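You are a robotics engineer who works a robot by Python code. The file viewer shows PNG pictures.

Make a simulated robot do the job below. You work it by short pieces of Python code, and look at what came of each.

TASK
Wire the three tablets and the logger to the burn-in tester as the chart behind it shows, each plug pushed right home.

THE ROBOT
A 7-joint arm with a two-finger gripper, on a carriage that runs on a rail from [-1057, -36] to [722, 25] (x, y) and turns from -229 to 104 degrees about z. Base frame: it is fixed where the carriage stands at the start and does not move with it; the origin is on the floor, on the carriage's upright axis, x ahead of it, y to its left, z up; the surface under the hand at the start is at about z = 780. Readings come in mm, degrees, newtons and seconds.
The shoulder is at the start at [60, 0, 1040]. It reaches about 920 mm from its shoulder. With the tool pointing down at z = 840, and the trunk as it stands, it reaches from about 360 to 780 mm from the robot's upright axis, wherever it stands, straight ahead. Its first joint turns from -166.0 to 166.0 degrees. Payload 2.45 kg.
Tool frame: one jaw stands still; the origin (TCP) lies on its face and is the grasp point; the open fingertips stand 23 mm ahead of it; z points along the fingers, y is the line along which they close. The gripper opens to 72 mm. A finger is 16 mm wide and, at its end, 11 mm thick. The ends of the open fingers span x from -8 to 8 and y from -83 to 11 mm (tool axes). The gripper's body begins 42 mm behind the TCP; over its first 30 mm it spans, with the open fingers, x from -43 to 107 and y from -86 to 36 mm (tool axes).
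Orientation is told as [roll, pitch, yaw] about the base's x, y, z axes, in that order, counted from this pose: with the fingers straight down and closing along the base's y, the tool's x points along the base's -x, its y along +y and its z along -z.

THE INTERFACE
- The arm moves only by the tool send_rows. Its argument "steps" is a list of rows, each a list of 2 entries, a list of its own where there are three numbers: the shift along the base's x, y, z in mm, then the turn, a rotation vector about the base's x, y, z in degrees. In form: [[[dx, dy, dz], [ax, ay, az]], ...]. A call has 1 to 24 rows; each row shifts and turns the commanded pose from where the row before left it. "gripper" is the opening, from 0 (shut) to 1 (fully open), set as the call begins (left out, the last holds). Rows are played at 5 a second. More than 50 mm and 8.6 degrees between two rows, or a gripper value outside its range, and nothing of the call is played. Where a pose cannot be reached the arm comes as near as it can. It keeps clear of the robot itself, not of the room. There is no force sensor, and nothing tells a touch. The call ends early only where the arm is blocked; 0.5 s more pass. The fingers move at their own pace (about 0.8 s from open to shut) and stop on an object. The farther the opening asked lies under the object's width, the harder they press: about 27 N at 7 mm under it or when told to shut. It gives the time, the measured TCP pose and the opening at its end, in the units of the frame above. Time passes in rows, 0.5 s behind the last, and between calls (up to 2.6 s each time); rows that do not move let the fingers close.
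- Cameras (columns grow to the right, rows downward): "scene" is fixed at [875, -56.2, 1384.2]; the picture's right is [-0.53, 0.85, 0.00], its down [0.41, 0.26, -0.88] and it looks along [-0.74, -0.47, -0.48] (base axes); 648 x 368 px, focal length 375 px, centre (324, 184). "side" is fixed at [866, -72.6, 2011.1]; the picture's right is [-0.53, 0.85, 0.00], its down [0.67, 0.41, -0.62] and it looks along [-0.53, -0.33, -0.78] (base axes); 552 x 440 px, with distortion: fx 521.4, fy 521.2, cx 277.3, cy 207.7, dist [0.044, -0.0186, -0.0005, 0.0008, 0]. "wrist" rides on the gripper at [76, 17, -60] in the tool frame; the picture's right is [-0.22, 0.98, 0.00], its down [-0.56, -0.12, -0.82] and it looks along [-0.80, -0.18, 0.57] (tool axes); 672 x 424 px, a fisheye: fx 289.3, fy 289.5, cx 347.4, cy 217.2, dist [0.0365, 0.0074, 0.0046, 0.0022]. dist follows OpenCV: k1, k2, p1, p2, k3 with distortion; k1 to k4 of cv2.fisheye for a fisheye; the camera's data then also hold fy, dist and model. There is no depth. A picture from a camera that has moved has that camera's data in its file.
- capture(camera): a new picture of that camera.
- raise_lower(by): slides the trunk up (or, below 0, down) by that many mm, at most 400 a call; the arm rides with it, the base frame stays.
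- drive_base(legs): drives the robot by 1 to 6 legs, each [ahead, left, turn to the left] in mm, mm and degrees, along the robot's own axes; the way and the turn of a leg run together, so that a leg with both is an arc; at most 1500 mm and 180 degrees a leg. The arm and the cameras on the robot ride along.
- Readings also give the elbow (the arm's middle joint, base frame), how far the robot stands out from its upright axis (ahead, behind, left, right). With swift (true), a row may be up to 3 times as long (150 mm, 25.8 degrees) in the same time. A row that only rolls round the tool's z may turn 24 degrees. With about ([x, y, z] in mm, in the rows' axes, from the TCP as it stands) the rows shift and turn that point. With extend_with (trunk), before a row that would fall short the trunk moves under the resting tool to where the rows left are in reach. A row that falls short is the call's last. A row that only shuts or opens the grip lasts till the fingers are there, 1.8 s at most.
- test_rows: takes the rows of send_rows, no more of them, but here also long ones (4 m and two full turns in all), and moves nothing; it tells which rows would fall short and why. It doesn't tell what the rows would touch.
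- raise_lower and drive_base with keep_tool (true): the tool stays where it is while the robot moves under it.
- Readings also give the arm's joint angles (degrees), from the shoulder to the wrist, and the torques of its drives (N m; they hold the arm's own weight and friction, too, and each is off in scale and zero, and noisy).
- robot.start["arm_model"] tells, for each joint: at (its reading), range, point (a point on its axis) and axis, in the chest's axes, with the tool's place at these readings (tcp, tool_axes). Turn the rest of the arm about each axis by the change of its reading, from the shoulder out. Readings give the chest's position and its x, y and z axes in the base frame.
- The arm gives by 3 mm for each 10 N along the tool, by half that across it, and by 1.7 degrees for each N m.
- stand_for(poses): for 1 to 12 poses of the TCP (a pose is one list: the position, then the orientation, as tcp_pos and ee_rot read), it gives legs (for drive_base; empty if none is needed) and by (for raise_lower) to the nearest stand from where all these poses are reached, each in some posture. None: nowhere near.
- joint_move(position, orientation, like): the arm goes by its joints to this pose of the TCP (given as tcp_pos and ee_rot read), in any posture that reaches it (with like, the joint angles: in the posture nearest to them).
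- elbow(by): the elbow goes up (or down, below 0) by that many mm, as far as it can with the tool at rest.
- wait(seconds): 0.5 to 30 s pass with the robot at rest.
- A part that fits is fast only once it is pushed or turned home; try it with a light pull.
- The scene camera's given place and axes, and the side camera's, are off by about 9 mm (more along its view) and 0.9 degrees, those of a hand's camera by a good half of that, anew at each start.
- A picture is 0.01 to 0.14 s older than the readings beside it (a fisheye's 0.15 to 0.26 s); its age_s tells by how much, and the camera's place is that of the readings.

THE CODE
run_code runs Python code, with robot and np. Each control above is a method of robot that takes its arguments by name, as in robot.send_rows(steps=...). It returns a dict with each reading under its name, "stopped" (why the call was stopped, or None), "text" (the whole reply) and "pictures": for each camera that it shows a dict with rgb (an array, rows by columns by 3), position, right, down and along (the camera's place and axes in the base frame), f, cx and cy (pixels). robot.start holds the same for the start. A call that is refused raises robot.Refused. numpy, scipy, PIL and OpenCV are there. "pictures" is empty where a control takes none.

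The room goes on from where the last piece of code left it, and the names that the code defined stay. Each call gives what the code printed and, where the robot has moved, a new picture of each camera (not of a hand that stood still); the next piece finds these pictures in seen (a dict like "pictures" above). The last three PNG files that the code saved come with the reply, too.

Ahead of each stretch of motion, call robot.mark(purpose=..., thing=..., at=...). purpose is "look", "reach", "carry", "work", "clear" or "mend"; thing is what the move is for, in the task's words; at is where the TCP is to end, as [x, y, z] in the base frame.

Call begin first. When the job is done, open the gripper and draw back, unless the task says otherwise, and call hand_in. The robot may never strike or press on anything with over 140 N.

Request:
begin()

```text
The code runs in /workdir/runs/start0.
time_s: 0.0
tcp_pos: [-199.1, -461.3, 1107.7]
ee_rot: [0.0, 0.0, 0.0]
grip_width: 72.0
joint angles: [117.2, 26.8, -3.1, 86.9, -20.7, 78.3, -142.7]
joint torques: [-1.36, -17.51, -1.53, -8.21, 0.06, -0.18, 0.0]
elbow: [-41.2, -191.1, 1383.2]
trunk travel left (down, up): [-523.0, 67.0]
robot x, y, heading: [1.3, -3.4, 0.0]
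stands out: [936.0, 1271.0, 218.0, 548.0]
chest position: [-0.3, -0.0, 1039.9]
chest axes: [[1.0, 0.0, 0.0], [0.0, 1.0, 0.0], [0.0, 0.0, 1.0]]
at 0 s; pictures: scene, wrist, side
```

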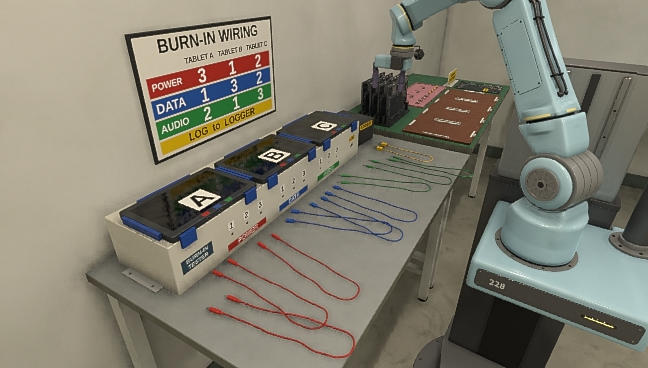

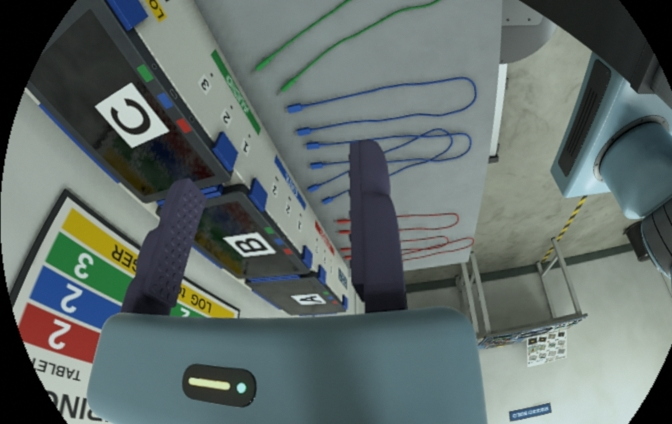

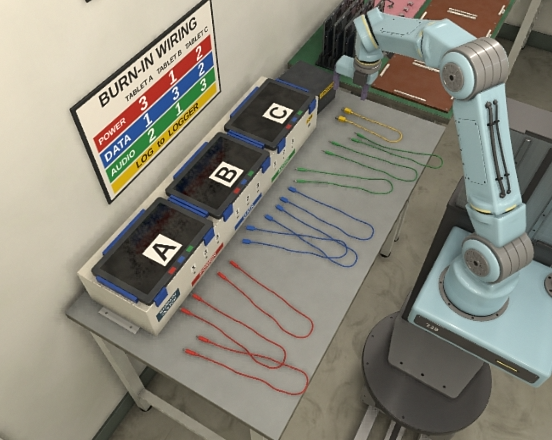

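```python
import numpy as np, cv2, json
from PIL import Image
st=robot.start
print([k for k in st.keys()])
for k,v in st.items():
    if k not in ('pictures','text'): print(k,v)
for c,p in st['pictures'].items():
    print(c,{k:(v if k!='rgb' else v.shape) for k,v in p.items()})
def up(img,name,s=3,box=None):
    if box is not None:
        x0,y0,x1,y1=box; img=img[y0:y1,x0:x1]
    im=cv2.resize(img,None,fx=s,fy=s,interpolation=cv2.INTER_CUBIC)
    Image.fromarray(im).save(name)
up(st['pictures']['scene']['rgb'],'a.png',4,(80,80,480,368))
up(st['pictures']['side']['rgb'],'b.png',4,(60,50,460,410))
up(st['pictures']['wrist']['rgb'],'c.png',2.5)
```

```text
['stopped', 'text', 'time_s', 'tcp_pos', 'ee_rot', 'grip_width', 'joint angles', 'joint torques', 'elbow', 'trunk travel left (down, up)', 'robot x, y, heading', 'stands out', 'chest position', 'chest axes', 'pictures', 'arm_model']
stopped None
time_s 0.0
tcp_pos [-199.1, -461.3, 1107.7]
ee_rot [0.0, 0.0, 0.0]
grip_width 72.0
joint angles [117.2, 26.8, -3.1, 86.9, -20.7, 78.3, -142.7]
joint torques [-1.36, -17.51, -1.53, -8.21, 0.06, -0.18, 0.0]
elbow [-41.2, -191.1, 1383.2]
trunk travel left (down, up) [-523.0, 67.0]
robot x, y, heading [1.3, -3.4, 0.0]
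stands out [936.0, 1271.0, 218.0, 548.0]
chest position [-0.3, -0.0, 1039.9]
chest axes [[1.0, 0.0, 0.0], [0.0, 1.0, 0.0], [0.0, 0.0, 1.0]]
arm_model {'at': [117.2, 26.8, -3.07, 86.93, -20.66, 78.32, -142.67], 'range': [[-164.0, 164.0], [-84.0, 118.0], [-147.0, 147.0], [2.0, 147.0], [-164.0, 164.0], [-164.0, 164.0], [-172.0, 172.0]], 'point': [[60.0, 0.0, -168.4], [60.0, 0.0, 0.0], [34.9, -48.8, 108.7], [-41.0, -192.1, 345.1], [-96.3, -287.7, 338.4], [-198.8, -461.5, 249.9], [-198.9, -461.5, 179.9]], 'axis': [[0.0, 0.0, -1.0], [0.8895, -0.457, 0.0], [-0.206, -0.401, 0.8926], [0.8663, -0.4989, -0.0242], [-0.4654, -0.7887, -0.4017], [0.5245, -0.689, -0.5001], [-0.0003, -0.0003, -1.0]], 'slides': [False, False, False, False, False, False, False], 'tcp': [-198.9, -461.6, 68.3], 'tool_axes': [[-1.0, 0.0007, 0.0003], [0.0007, 1.0, -0.0003], [-0.0003, -0.0003, -1.0]]}
scene {'position': array([ 875. ,  -56.2, 1384.2]), 'right': array([-0.5328,  0.8463,  0.    ]), 'down': array([ 0.4082,  0.257 , -0.876 ]), 'along': array([-0.7413, -0.4667, -0.4823]), 'f': 375.2, 'cx': 324.0, 'cy': 184.0, 'age_s': 0.101, 'rgb': (368, 648, 3)}
wrist {'position': array([-275.9, -446. , 1167.1]), 'right': array([2.18e-01, 9.76e-01, 4.00e-04]), 'down': array([ 0.559 , -0.1252,  0.8197]), 'along': array([ 0.8   , -0.1785, -0.5729]), 'f': 289.3, 'cx': 347.4, 'cy': 217.2, 'fy': 289.5, 'dist': array([0.0365, 0.0074, 0.0046, 0.0022]), 'model': 'fisheye', 'age_s': 0.203, 'rgb': (424, 672, 3)}
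side {'position': array([ 866. ,  -72.6, 2011.1]), 'right': array([-0.5287,  0.8488,  0.    ]), 'down': array([ 0.6661,  0.4148, -0.6199]), 'along': array([-0.5262, -0.3277, -0.7847]), 'f': 521.4, 'cx': 277.3, 'cy': 207.7, 'fy': 521.2, 'dist': array([ 0.044 , -0.0186, -0.0005,  0.0008,  0.    ]), 'model': 'radial', 'age_s': 0.102, 'rgb': (440, 552, 3)}
at 0 s; pictures: a.png, b.png, c.png
```

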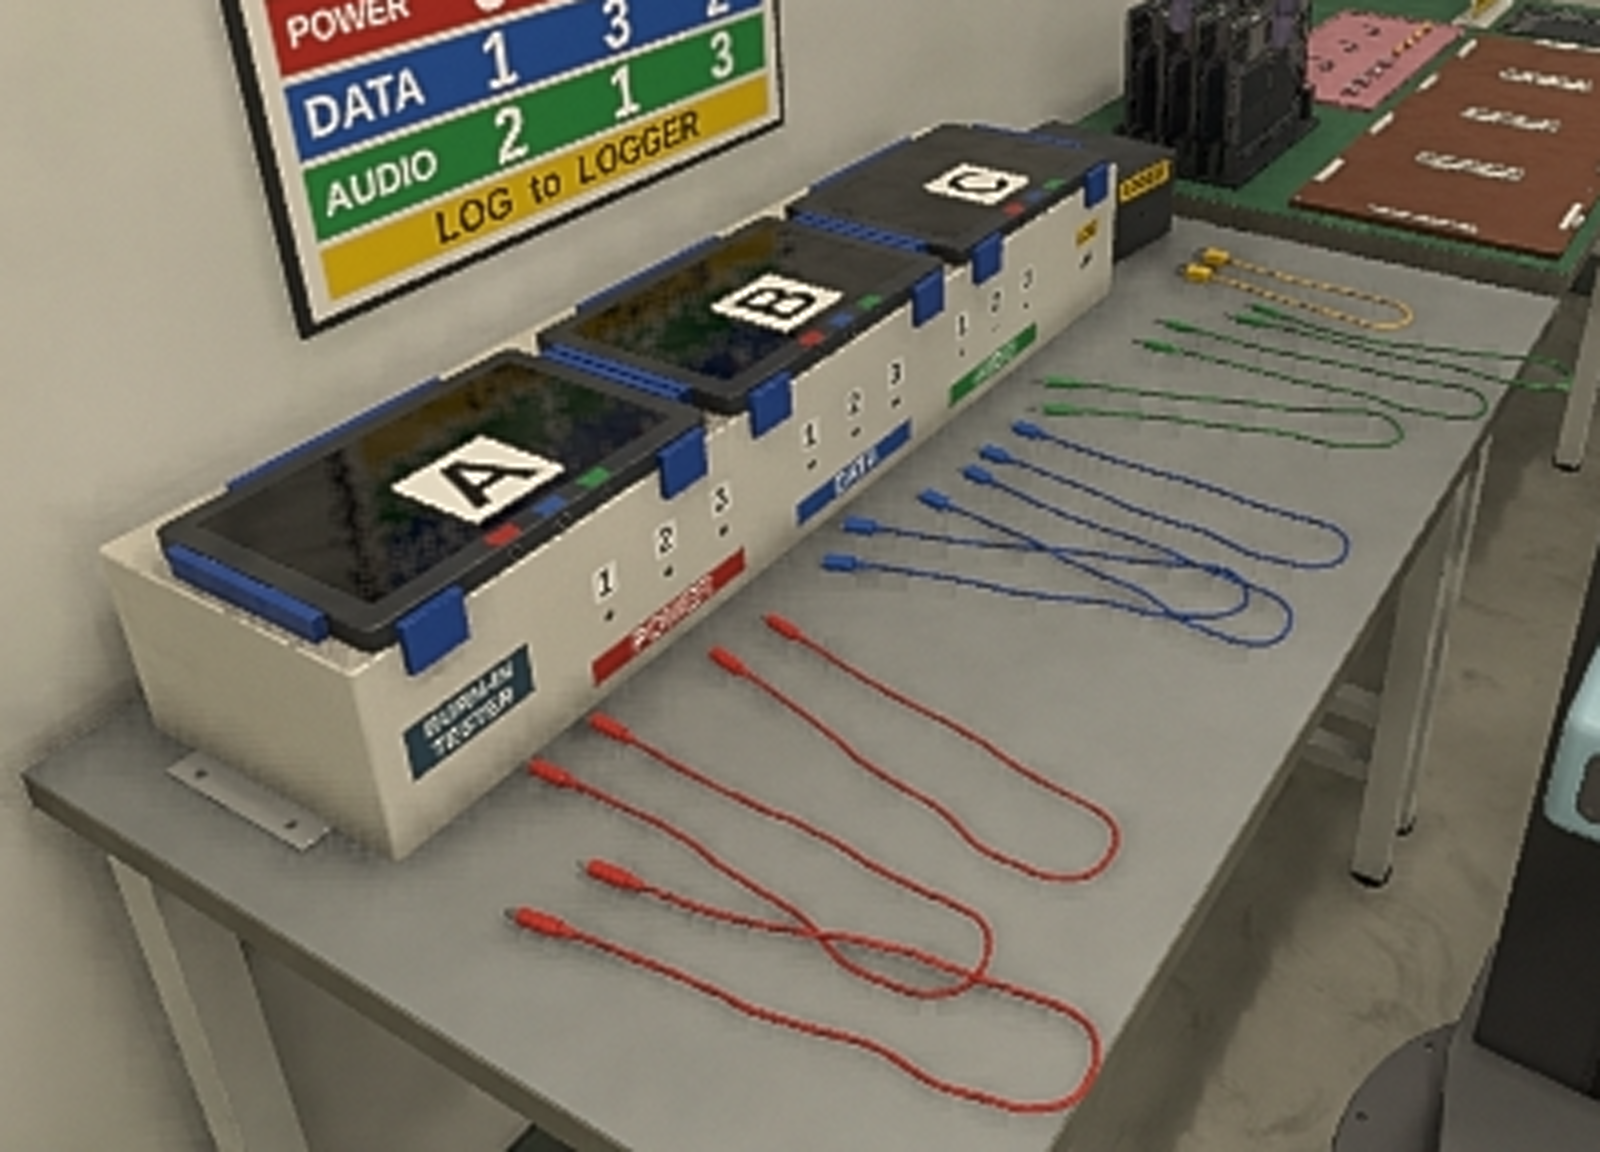

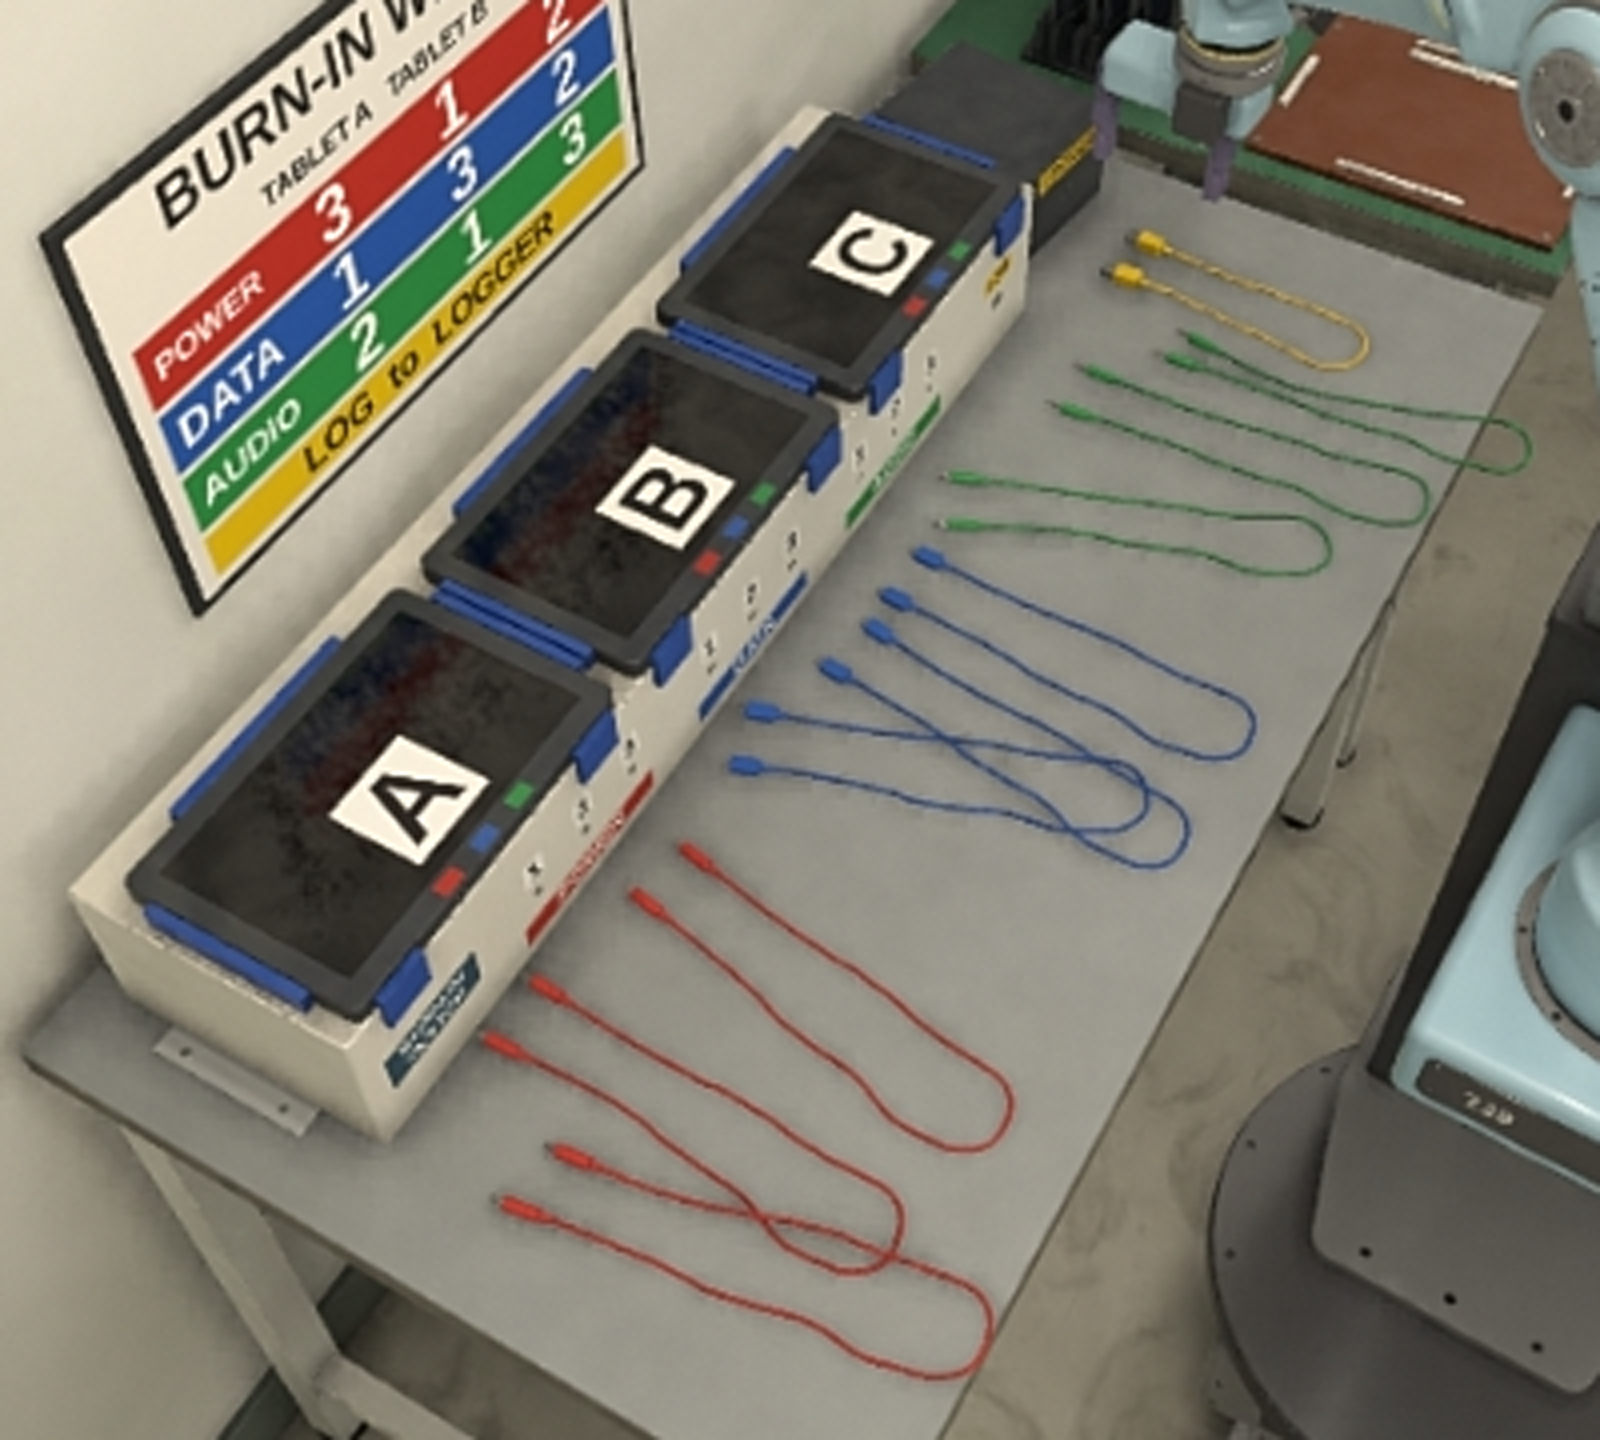

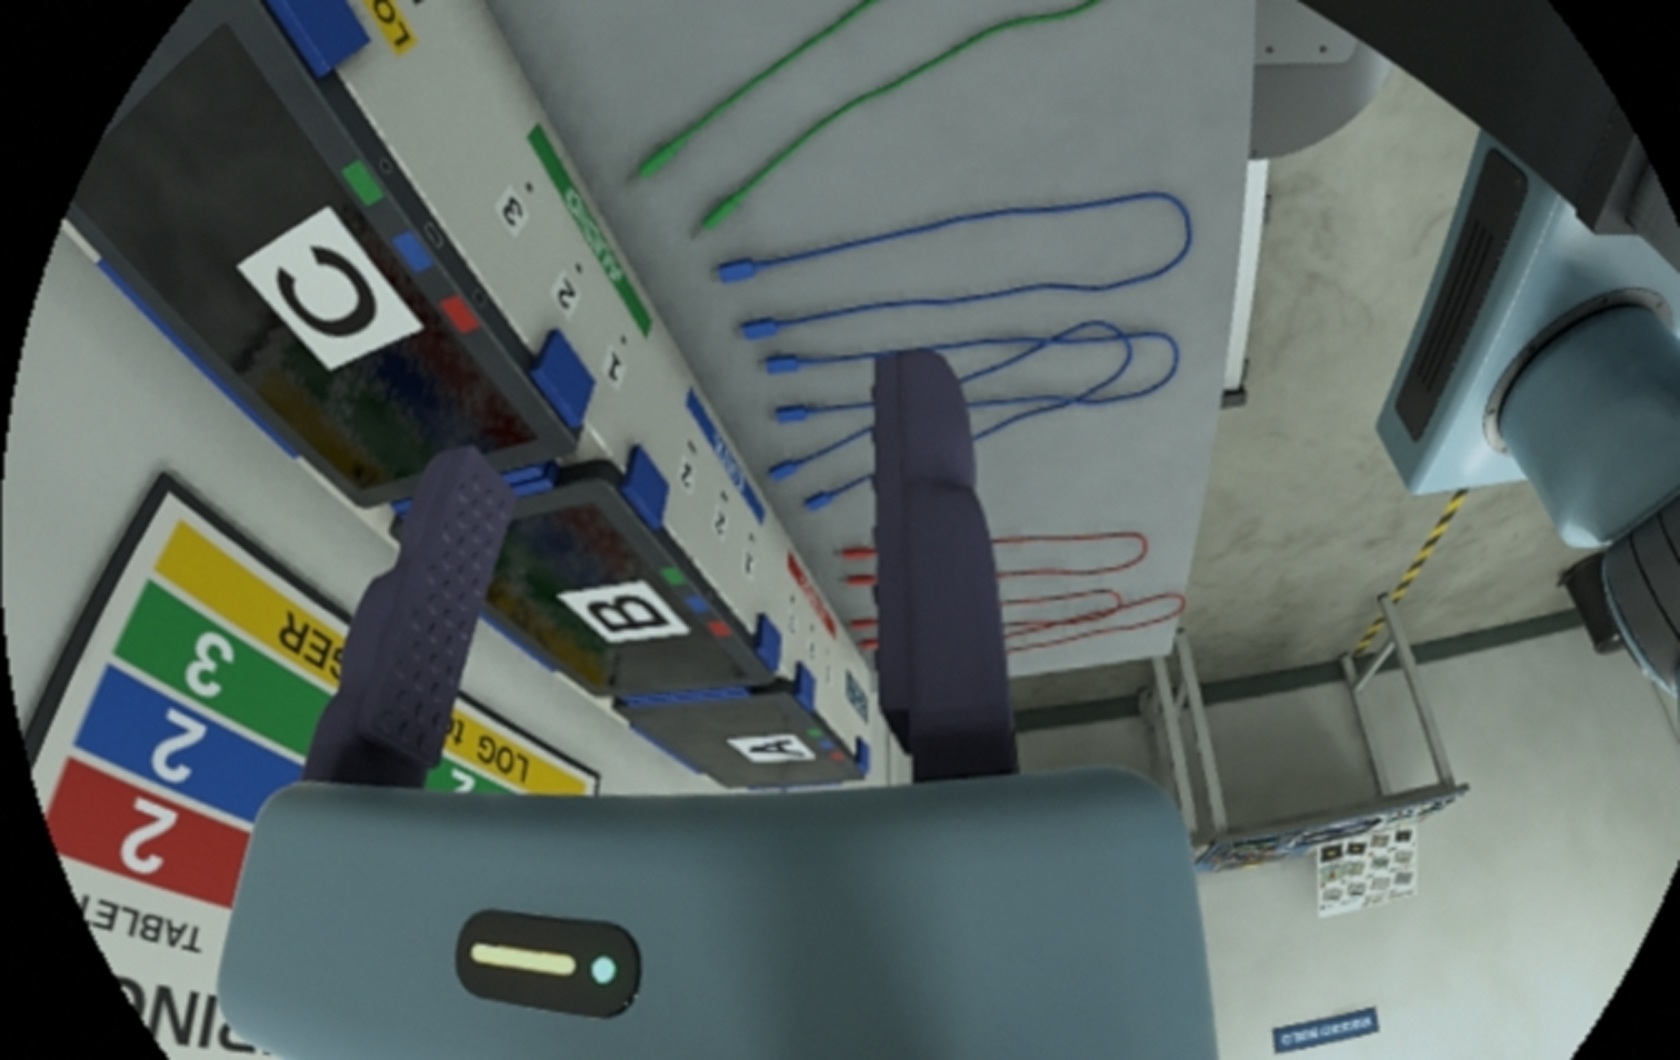

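```python
import time, datetime
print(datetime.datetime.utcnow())
from scipy.spatial.transform import Rotation as Rot
from scipy.optimize import least_squares
def cam_R(p): 
    M=np.array([p['right'],p['down'],p['along']],float)
    U,_,Vt=np.linalg.svd(M); return U@Vt
def proj(p,X):
    X=np.atleast_2d(np.array(X,float)); Xc=(X-np.array(p['position']))@cam_R(p).T
    fx=p['f']; fy=p.get('fy',fx); m=p.get('model')
    if m=='fisheye':
        r=np.hypot(Xc[:,0],Xc[:,1]); th=np.arctan2(r,Xc[:,2]); k=p['dist']
        td=th*(1+k[0]*th**2+k[1]*th**4+k[2]*th**6+k[3]*th**8); s=td/np.maximum(r,1e-9)
        x=Xc[:,0]*s;y=Xc[:,1]*s
    else:
        x=Xc[:,0]/Xc[:,2];y=Xc[:,1]/Xc[:,2]
        if m=='radial':
            k1,k2,p1,p2,k3=p['dist']; r2=x*x+y*y; g=1+k1*r2+k2*r2**2+k3*r2**3
            x,y=x*g+2*p1*x*y+p2*(r2+2*x*x), y*g+p1*(r2+2*y*y)+2*p2*x*y
    return np.c_[fx*x+p['cx'],fy*y+p['cy']]
def ray(p,uv):
    uv=np.atleast_2d(np.array(uv,float)); fx=p['f']; fy=p.get('fy',fx); m=p.get('model')
    x=(uv[:,0]-p['cx'])/fx; y=(uv[:,1]-p['cy'])/fy
    if m=='fisheye':
        td=np.hypot(x,y); th=td.copy(); k=p['dist']
        for _ in range(20):
            f=th*(1+k[0]*th**2+k[1]*th**4+k[2]*th**6+k[3]*th**8)-td
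            th-=f/(1+3*k[0]*th**2+5*k[1]*th**4+7*k[2]*th**6+9*k[3]*th**8)
        s=np.sin(th)/np.maximum(td,1e-9); d=np.c_[x*s,y*s,np.cos(th)]
    else:
        if m=='radial':
            xy=cv2.undistortPoints(np.c_[x,y].reshape(-1,1,2),np.eye(3),np.array(p['dist'])).reshape(-1,2); x,y=xy.T
        d=np.c_[x,y,np.ones_like(x)]; d/=np.linalg.norm(d,axis=1)[:,None]
    return d@cam_R(p)
def onplane(p,uv,n,c):
    d=ray(p,uv); o=np.array(p['position'],float); n=np.array(n,float)
    t=(c-o@n)/(d@n); return o+d*t[:,None]
def onz(p,uv,z): return onplane(p,uv,[0,0,1],z)
def tri(obs):
    A=np.zeros((3,3));b=np.zeros(3)
    for p,uv in obs:
        d=ray(p,uv)[0]; M=np.eye(3)-np.outer(d,d); A+=M; b+=M@np.array(p['position'])
    X=np.linalg.solve(A,b); return X,[np.round(proj(p,X)[0]-uv,1) for p,uv in obs]
def avg(cam,n=6):
    ims=[]
    for i in range(n):
        r=robot.capture(camera=cam); p=r['pictures'][cam]; ims.append(p['rgb'].astype(np.float32))
    p=dict(p); p['rgb']=np.clip(np.mean(ims,0)+.5,0,255).astype(np.uint8); p['rd']={k:v for k,v in r.items() if k not in('pictures','text')}
    return p
def grid(img,name,box,s,step=10,gamma=1.0,pts=None):
    x0,y0,x1,y1=box
    im=cv2.resize(img[y0:y1,x0:x1],None,fx=s,fy=s,interpolation=cv2.INTER_CUBIC)
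    if gamma!=1: im=(255*(im/255.)**gamma).astype(np.uint8)
    im=np.ascontiguousarray(im)
    for x in range((x0//step+1)*step,x1,step):
        X=int((x-x0+.5)*s); cv2.line(im,(X,0),(X,8),(255,255,0),1); cv2.putText(im,str(x),(X-12,20),0,.4,(255,255,0),1)
    for y in range((y0//step+1)*step,y1,step):
        Y=int((y-y0+.5)*s); cv2.line(im,(0,Y),(8,Y),(255,255,0),1); cv2.putText(im,str(y),(10,Y+4),0,.4,(255,255,0),1)
    if pts is not None:
        for u,v in np.atleast_2d(pts):
            cv2.drawMarker(im,(int(round((u-x0+.5)*s-.5)),int(round((v-y0+.5)*s-.5))),(255,0,255),cv2.MARKER_CROSS,9,1)
    if name: Image.fromarray(im).save(name)
    return im
t=time.time()
S0=avg('scene',8); D0=avg('side',8); W0=avg('wrist',8)
print(time.time()-t, W0['rd']['time_s'])
grid(S0['rgb'],'a.png',(160,150,320,300),9,gamma=.8)
grid(S0['rgb'],'b.png',(270,100,410,220),10,gamma=.8)
grid(W0['rgb'],'c.png',(100,0,360,280),5,20,gamma=.7)
```

```text
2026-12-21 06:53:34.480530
Traceback (most recent call last):
  File "code2", line 67, in <module>
    print(time.time()-t, W0['rd']['time_s'])
                         ~~~~~~~~^^^^^^^^^^
KeyError: 'time_s'
at 0 s; pictures: none, as the robot has not moved
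```

```python
print(W0['rd'])
grid(S0['rgb'],'a.png',(160,150,320,300),9,gamma=.8)
grid(S0['rgb'],'b.png',(270,100,410,220),10,gamma=.8)
grid(W0['rgb'],'c.png',(100,0,360,280),5,20,gamma=.7)
```

```text
{'stopped': None, 'taken': ''}
at 0 s; pictures: a.png, b.png, c.png
```

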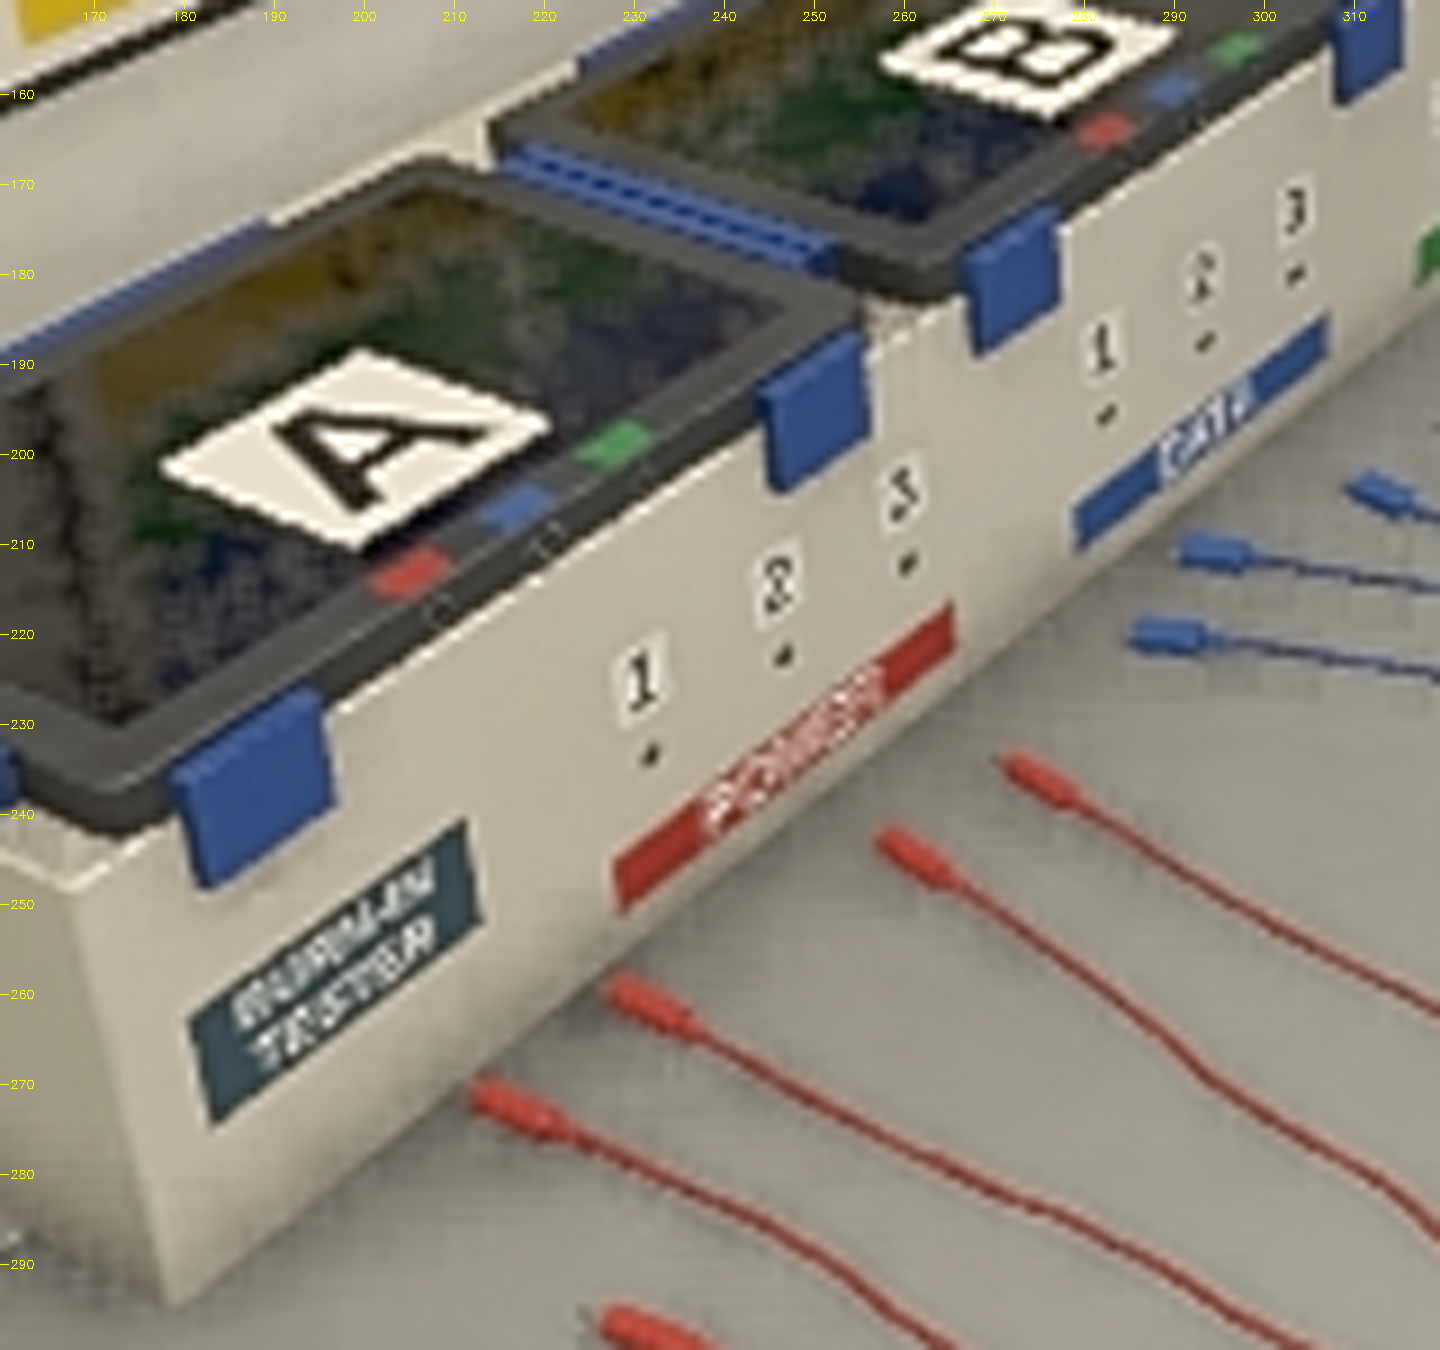

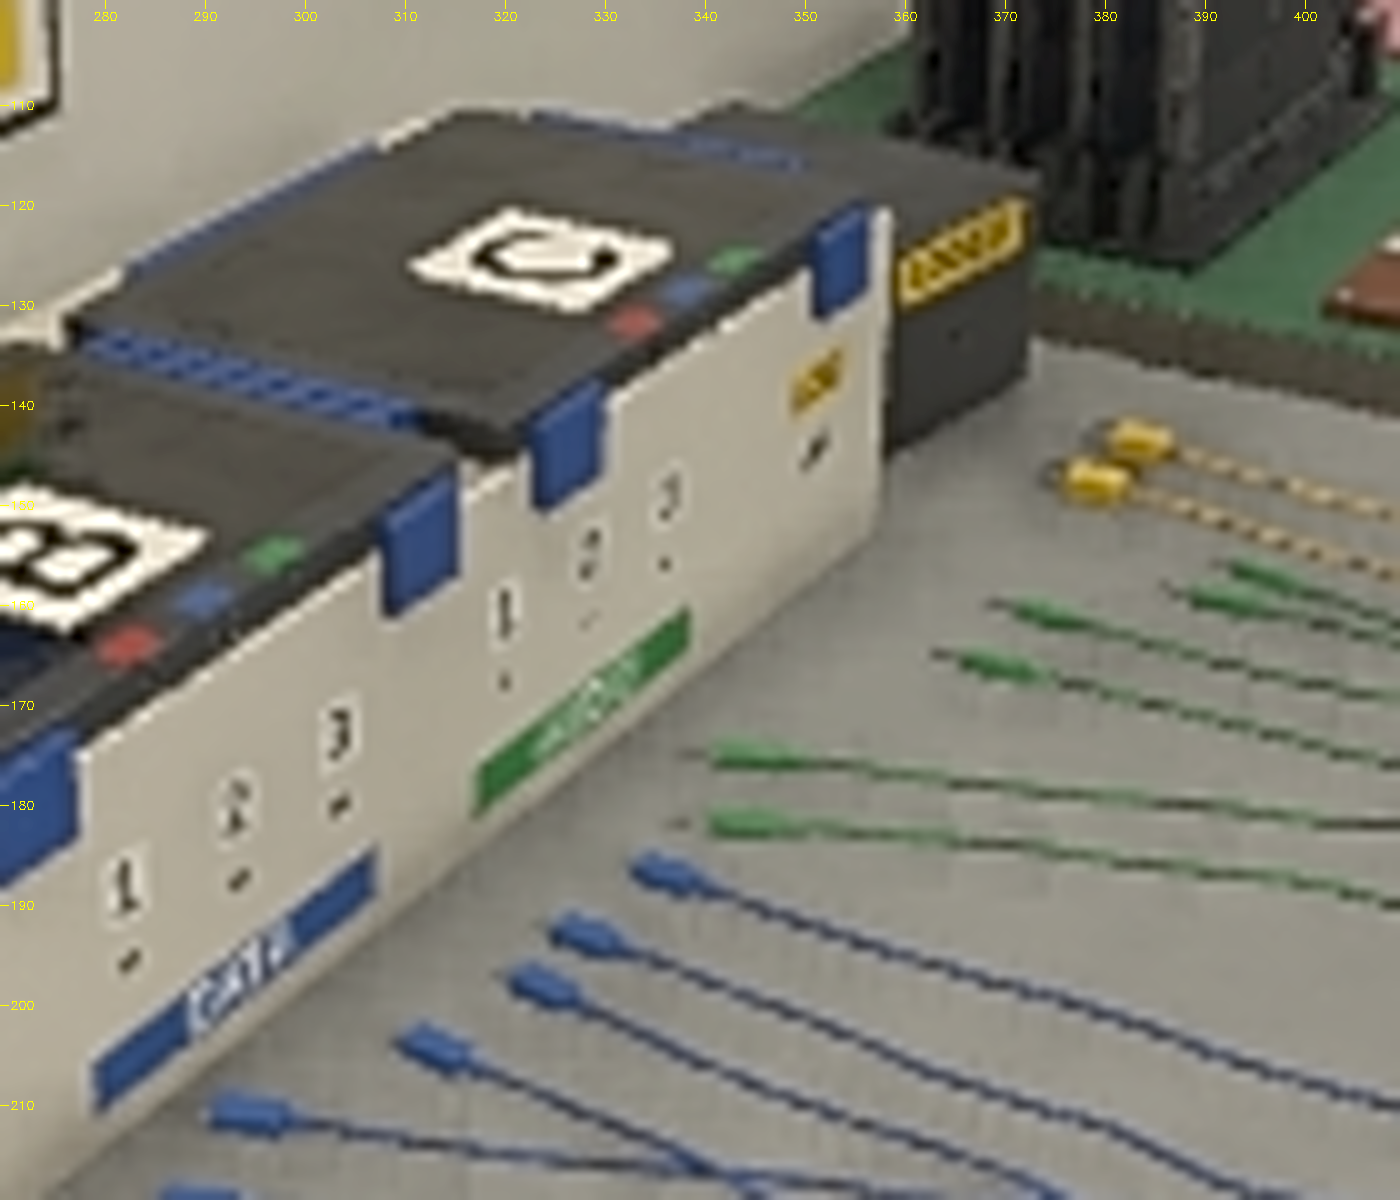

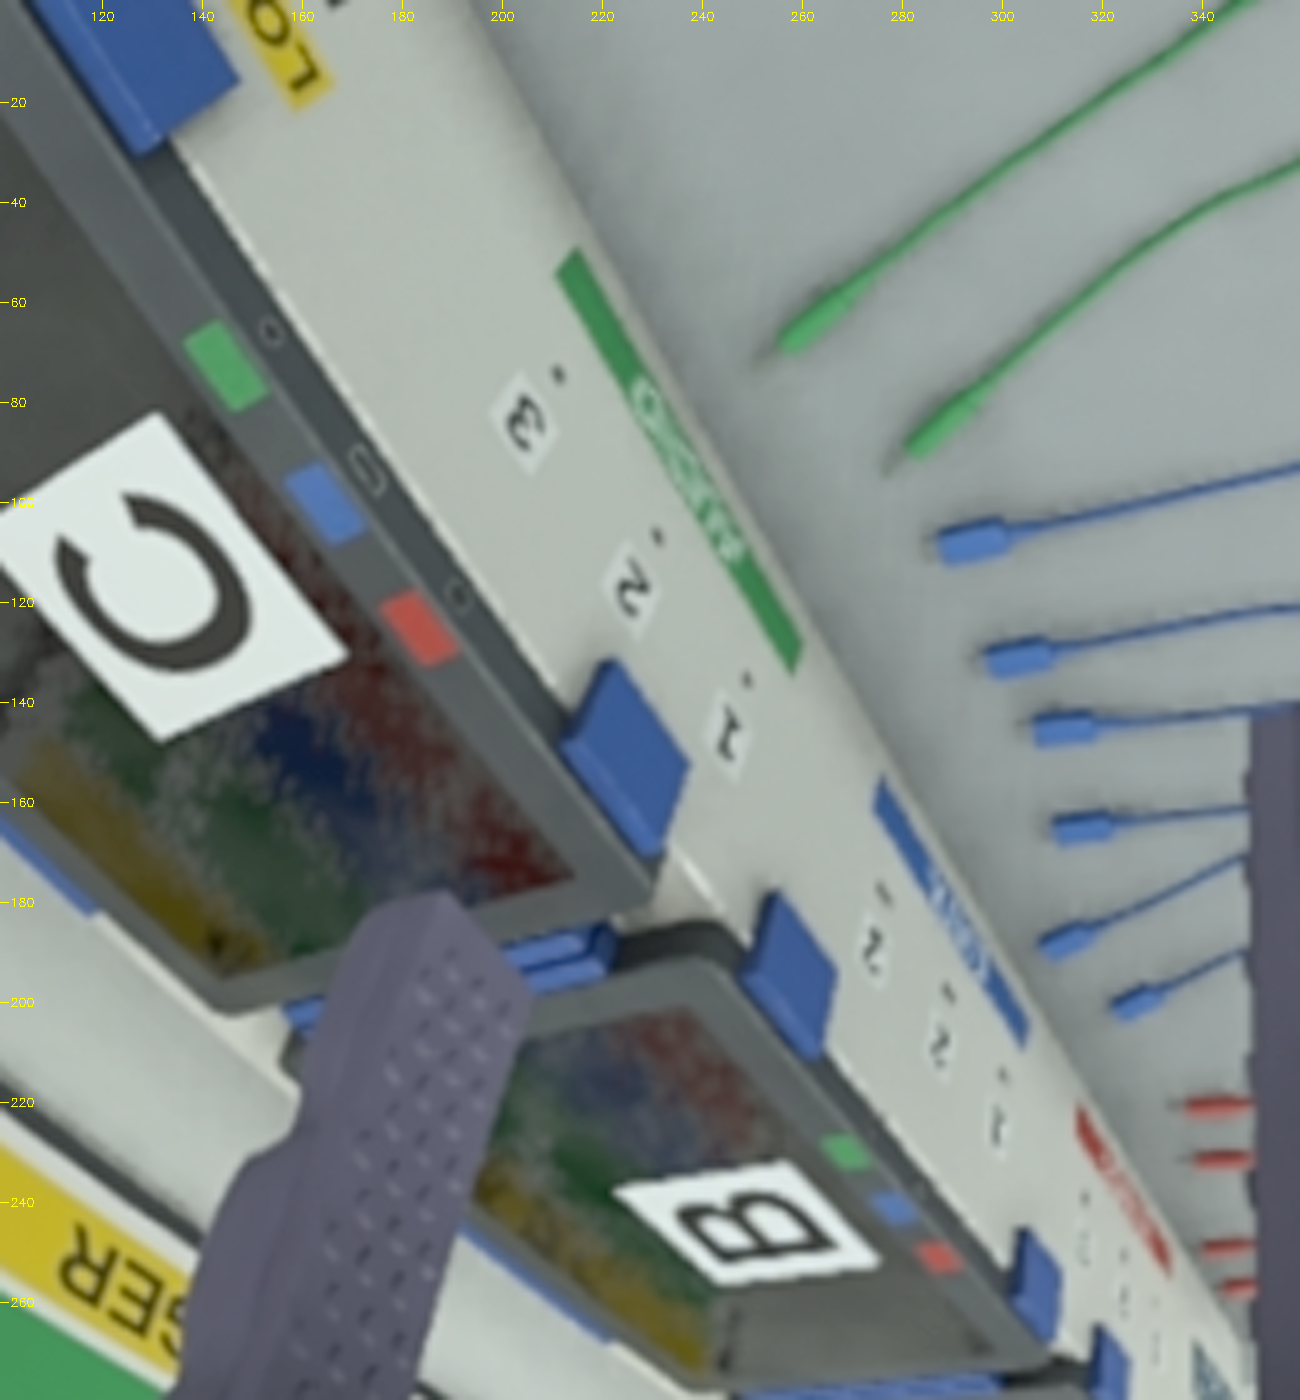

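```python
Sx=dict(P1=(231.8,233.3),P2=(246.6,222.4),P3=(260.4,212.2),D1=(282.4,195.5),D2=(293.4,187.4),D3=(303.5,179.8),A1=(320,167.7),A2=(328.3,161.4),A3=(336,155.8),LOG=(351,144.5),
 Ar=(205.1,213.3),Ab=(216.9,205.8),Ag=(227.9,198.8),Br=(282.3,164.1),Bb=(289.9,159.5),Bg=(296.7,154.9),Cr=(332.9,131.8),Cb=(338.1,128.6),Cg=(343,125.5),
 b6=(335.8,186.8),b5=(327.8,192.8),b4=(323.8,197.7),b3=(312.6,204.3),b2=(294.2,210.5),b1=(288.8,219.9),g2=(344.5,174.6),g1=(344,181.6))
Wx=dict(A3=(211.1,74.5),A2=(231.1,107.1),A1=(248.9,135.5),D3=(276.3,178.3),D2=(289.3,198.1),D1=(300.3,214.5),P3=(316.5,239.1),P2=(324.3,250.3),P1=(330.7,259.9),
 Cg=(144.7,72.7),Cb=(164.5,100.3),Cr=(183.5,125.1),Bg=(268.7,229.9),Bb=(278.3,241.1),Br=(287.1,250.9),
 b6=(294.1,107.9),b5=(303.3,131.1),b4=(312.3,145.5),b3=(316.3,165.3),b2=(312.3,188),b1=(326.5,200.3),g2=(261.5,64.5),g1=(286.5,85.5))
Dx=dict(Ar=(171.75,270),Ab=(181,259),Ag=(189.25,248.5),Br=(236.5,190),Bb=(243.5,181.25),Bg=(250,172.75),Cr=(288.25,126),Cb=(294,119),Cg=(299.25,112),
 b6=(291.5,189),b5=(283.2,199.5),b4=(279,207.3),b3=(268,217.2),b2=(250,227.7),b1=(245.7,241),g2=(300.5,169),g1=(300,180.7),LOG=(308.7,124.5),P1=(194.2,272.5),P2=(206.2,257),P3=(217.7,242))
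for k in Sx:
    obs=[(S0,Sx[k])]+([(W0,Wx[k])] if k in Wx else [])+([(D0,Dx[k])] if k in Dx else [])
    X,e=tri(obs); print(k,X.round(1),len(obs),e)
grid(D0['rgb'],'a.png',(270,70,460,210),8,gamma=.8)
grid(S0['rgb'],'b.png',(120,10,290,170),7,gamma=.9)
```

```text
P1 [ 371.3 -636.   835.6] 3 [array([0.4, 2.7]), array([-0.5,  1.4]), array([ 0.4, -1.7])]
P2 [ 316.9 -637.5  835.9] 3 [array([0.5, 2.3]), array([-0.7,  1.5]), array([ 0.4, -1.3])]
P3 [ 261.5 -639.7  835.8] 3 [array([0.4, 2.1]), array([-0.8,  1.5]), array([ 0.4, -1.2])]
D1 [ 159.3 -642.7  837.6] 2 [array([1.2, 1.1]), array([-1.7,  1.6])]
D2 [ 104.6 -644.3  837.8] 2 [array([1.1, 1. ]), array([-1.7,  1.6])]
D3 [  48.9 -646.8  837.3] 2 [array([1.1, 1. ]), array([-1.9,  1.8])]
A1 [ -50.  -650.2  836.6] 2 [array([1. , 0.8]), array([-2.1,  1.9])]
A2 [-104.7 -651.9  837. ] 2 [array([1. , 0.8]), array([-2.3,  2. ])]
A3 [-159.7 -654.3  836.1] 2 [array([0.9, 0.7]), array([-2.5,  2.1])]
LOG [-264.2 -655.8  843.9] 2 [array([-0., -0.]), array([0., 0.])]
Ar [ 441.3 -632.1  941.2] 2 [array([-0.7,  0.1]), array([ 0.6, -0.2])]
Ab [ 405.6 -633.3  940.8] 2 [array([-0.5,  0.1]), array([ 0.4, -0.1])]
Ag [ 370.3 -635.3  940.3] 2 [array([-0.6,  0.1]), array([ 0.5, -0.1])]
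Br [ 143.4 -652.3  926.9] 3 [array([0.4, 1.4]), array([-1. ,  1.6]), array([ 0.4, -0.5])]
Bb [ 107.3 -653.5  926.8] 3 [array([0.2, 1.3]), array([-1.1,  1.6]), array([ 0.5, -0.4])]
Bg [  71.6 -655.3  926.8] 3 [array([0.3, 1.3]), array([-1.5,  1.9]), array([ 0.6, -0.3])]
Cr [-147.8 -663.2  926. ] 3 [array([0.4, 1.1]), array([-2.5,  2.7]), array([ 0.5, -0.2])]
Cb [-184.  -664.4  925.9] 3 [array([0.3, 1. ]), array([-2.5,  2.7]), array([ 0.5, -0.2])]
Cg [-220.3 -666.3  925.5] 3 [array([0.2, 1. ]), array([-3.1,  3.1]), array([ 0.8, -0.1])]
b6 [ -45.1 -586.6  784.4] 3 [array([0.9, 1.4]), array([-2.4,  2.4]), array([ 0.5, -0.6])]
b5 [   3.3 -587.2  784.5] 3 [array([1. , 1.7]), array([-2.1,  2.3]), array([ 0.4, -0.9])]
b4 [  36.6 -581.6  785.5] 3 [array([0.9, 1.6]), array([-1.8,  2.1]), array([ 0.4, -0.9])]
b3 [  85.7 -589.8  784.9] 3 [array([1. , 1.7]), array([-1.9,  2. ]), array([ 0.4, -0.8])]
b2 [ 145.1 -615.1  785.7] 3 [array([0.9, 2. ]), array([-0.9,  1.6]), array([ 0.1, -1.3])]
b1 [ 191.3 -599.   785.4] 3 [array([1.2, 2. ]), array([-1.3,  1.7]), array([ 0. , -1.1])]
g2 [-131.  -604.3  786.7] 3 [array([0.5, 1.2]), array([-1.8,  2.2]), array([ 0.6, -0.8])]
g1 [ -87.8 -581.6  786. ] 3 [array([0.6, 1.2]), array([-1.5,  1.9]), array([ 0.4, -0.8])]
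at 0 s; pictures: a.png, b.png
```

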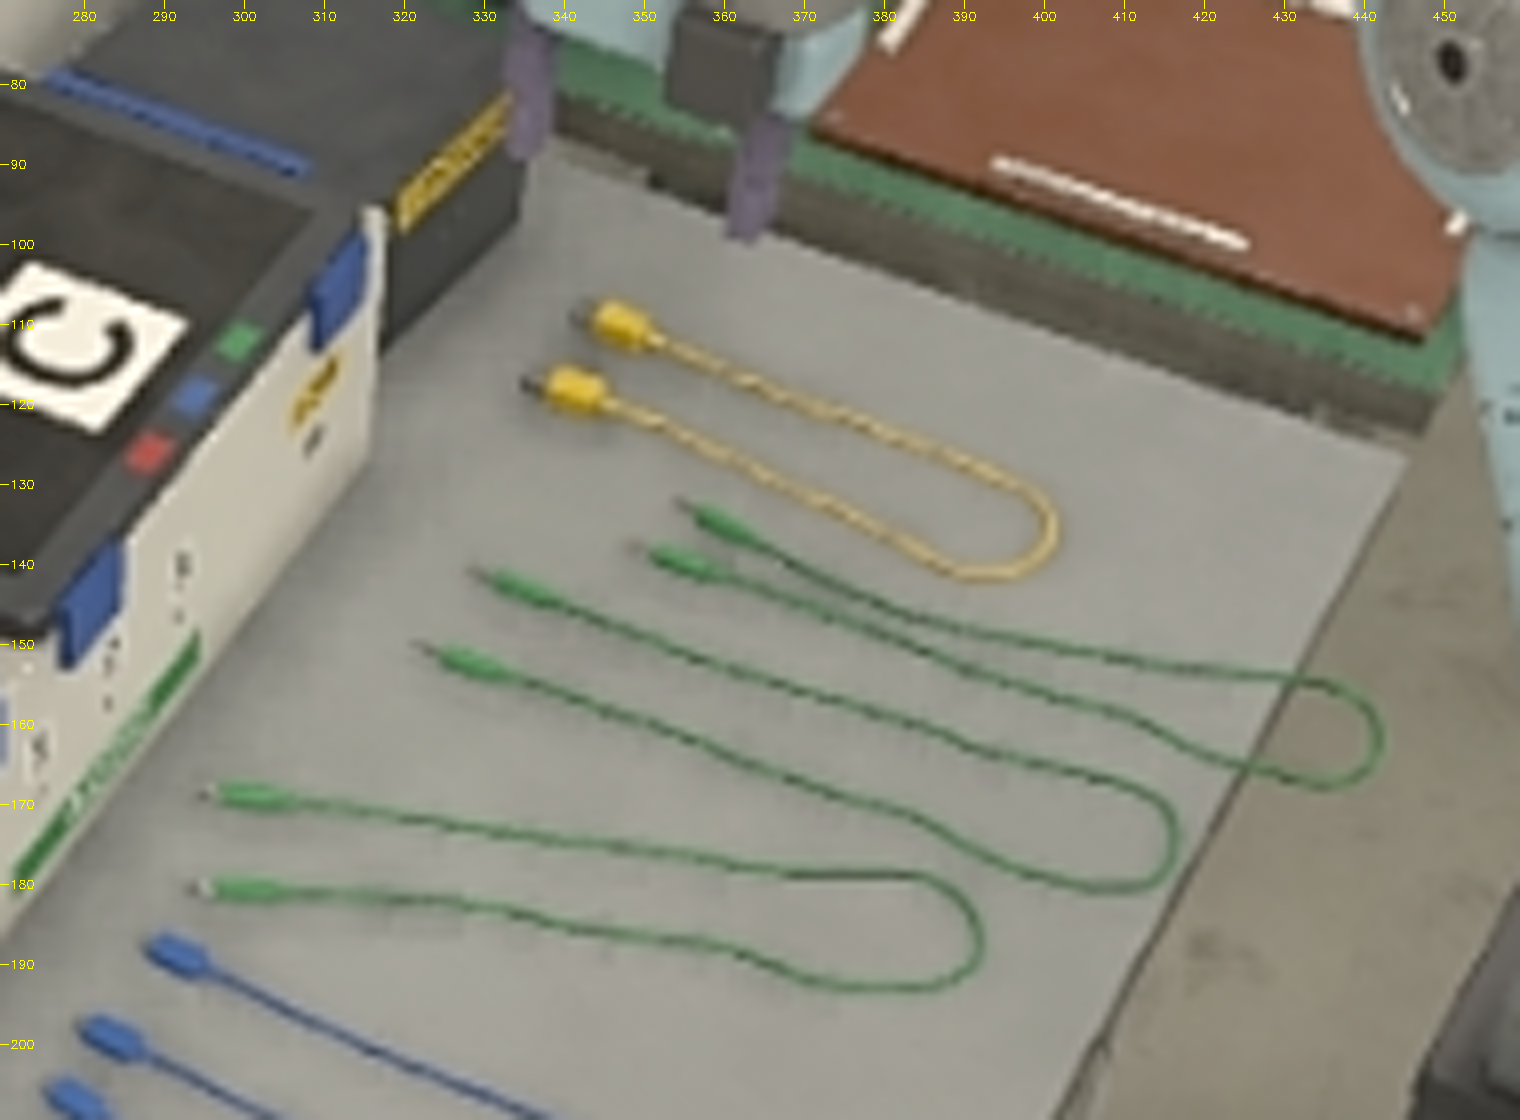

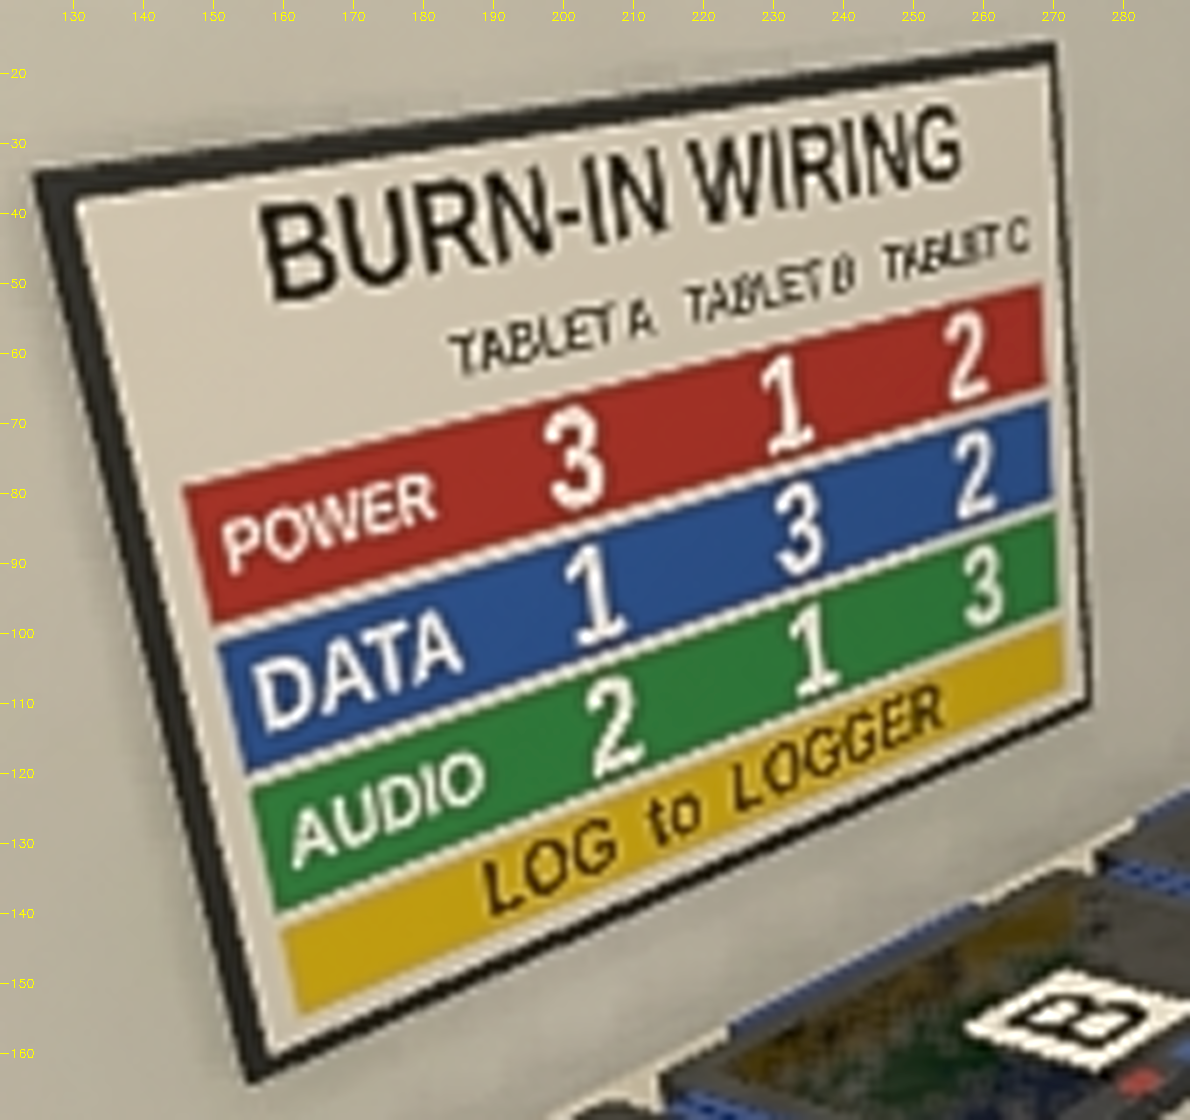

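```python
print({k:v for k,v in W0.items() if k not in('rgb',)})
def dpx(X,Y): return (60+X/4-.5,50+Y/4-.5)
leads=dict(
R1=[(500,1203),(545,1217),(620,1255),(700,1293),(810,1322),(880,1362),(940,1378),(980,1362),(992,1325),(970,1285),(900,1258),(830,1230),(765,1218),(680,1200),(595,1165),(553,1150)],
R2=[(487,1038),(522,1052),(640,1118),(720,1180),(770,1225),(810,1258),(850,1273),(890,1255),(902,1215),(880,1182),(800,1138),(700,1075),(565,997),(533,980)],
R3=[(633,890),(665,915),(780,1020),(870,1085),(910,1128),(965,1150),(1000,1135),(1012,1100),(990,1065),(930,1028),(860,972),(712,865),(683,848)],
B1=[(730,765),(765,768),(920,802),(1000,815),(1070,832),(1140,866),(1180,855),(1188,820),(1150,788),(1100,762),(950,738),(780,714),(746,711)],
B2=[(820,662),(850,680),(945,738),(1020,788),(1070,827),(1120,828),(1147,795),(1130,765),(1040,725),(895,638),(865,623)],
B3=[(881,593),(912,606),(1030,675),(1110,712),(1160,745),(1210,758),(1248,745),(1252,712),(1220,688),(1100,635),(945,565),(914,552)],
G1=[(945,525),(985,525),(1060,530),(1200,555),(1260,574),(1310,570),(1331,550),(1310,520),(1230,516),(985,480),(945,477)],
G2=[(1058,407),(1095,418),(1220,467),(1300,492),(1350,516),(1400,524),(1427,500),(1405,472),(1280,435),(1120,380),(1087,370)],
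G3=[(1165,356),(1200,365),(1300,402),(1400,435),(1460,463),(1505,472),(1530,448),(1510,423),(1380,408),(1290,385),(1218,350),(1186,337)],
Y=[(1112,272),(1145,280),(1230,320),(1310,365),(1350,365),(1367,340),(1345,315),(1260,280),(1165,245),(1137,237)])
for k,v in leads.items():
    P=onz(D0,[dpx(*q) for q in v],784)
    print(k,'len',np.linalg.norm(np.diff(P,axis=0),axis=1).sum().round(),'ends',P[0,:2].round(),P[1,:2].round(),'|',P[-1,:2].round(),P[-2,:2].round(),'ymax',P[:,1].max().round())
print('table edge',onz(D0,[dpx(945,1435),dpx(1230,880),dpx(1543,310),dpx(1130,165)],780).round())
print('face foot',onz(D0,[dpx(388,1142),dpx(1025,312),dpx(1033,256),dpx(1100,188)],780).round())
grid(D0['rgb'],'a.png',(320,0,430,110),10,gamma=.8)
grid(S0['rgb'],'b.png',(355,0,445,100),11,gamma=.7)
```

```text
{'position': array([-275.9, -446. , 1167.1]), 'right': array([2.18e-01, 9.76e-01, 4.00e-04]), 'down': array([ 0.559 , -0.1252,  0.8197]), 'along': array([ 0.8   , -0.1785, -0.5729]), 'f': 289.3, 'cx': 347.4, 'cy': 217.2, 'fy': 289.5, 'dist': array([0.0365, 0.0074, 0.0046, 0.0022]), 'model': 'fisheye', 'age_s': 0.203, 'rd': {'stopped': None, 'taken': ''}}
R1 len 639.0 ends [ 543. -543.] [ 536. -514.] | [ 498. -536.] [ 493. -508.] ymax -243.0
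R2 len 632.0 ends [ 459. -620.] [ 455. -594.] | [ 410. -620.] [ 409. -595.] ymax -322.0
R3 len 635.0 ends [ 319. -605.] [ 324. -575.] | [ 273. -595.] [ 274. -570.] ymax -304.0
B1 len 695.0 ends [ 199. -607.] [ 188. -584.] | [ 153. -624.] [ 142. -602.] ymax -301.0
B2 len 556.0 ends [  87. -603.] [  89. -575.] | [  38. -594.] [  38. -567.] ymax -343.0
B3 len 631.0 ends [   6. -599.] [   5. -573.] | [ -42. -599.] [ -43. -572.] ymax -301.0
G1 len 635.0 ends [ -78. -593.] [ -95. -566.] | [-122. -619.] [-136. -590.] ymax -327.0
G2 len 630.0 ends [-238. -580.] [-243. -548.] | [-288. -580.] [-292. -551.] ymax -284.0
G3 len 634.0 ends [-337. -533.] [-343. -503.] | [-367. -528.] [-367. -498.] ymax -237.0
Y len 493.0 ends [-405. -619.] [-411. -590.] | [-457. -621.] [-461. -596.] ymax -397.0
table edge [[ 517. -240.  780.]
 [  94. -263.  780.]
 [-559. -287.  780.]
 [-545. -674.  780.]]
face foot [[ 547. -629.  780.]
 [-326. -660.  780.]
 [-391. -689.  780.]
 [-502. -682.  780.]]
at 0 s; pictures: a.png, b.png
```

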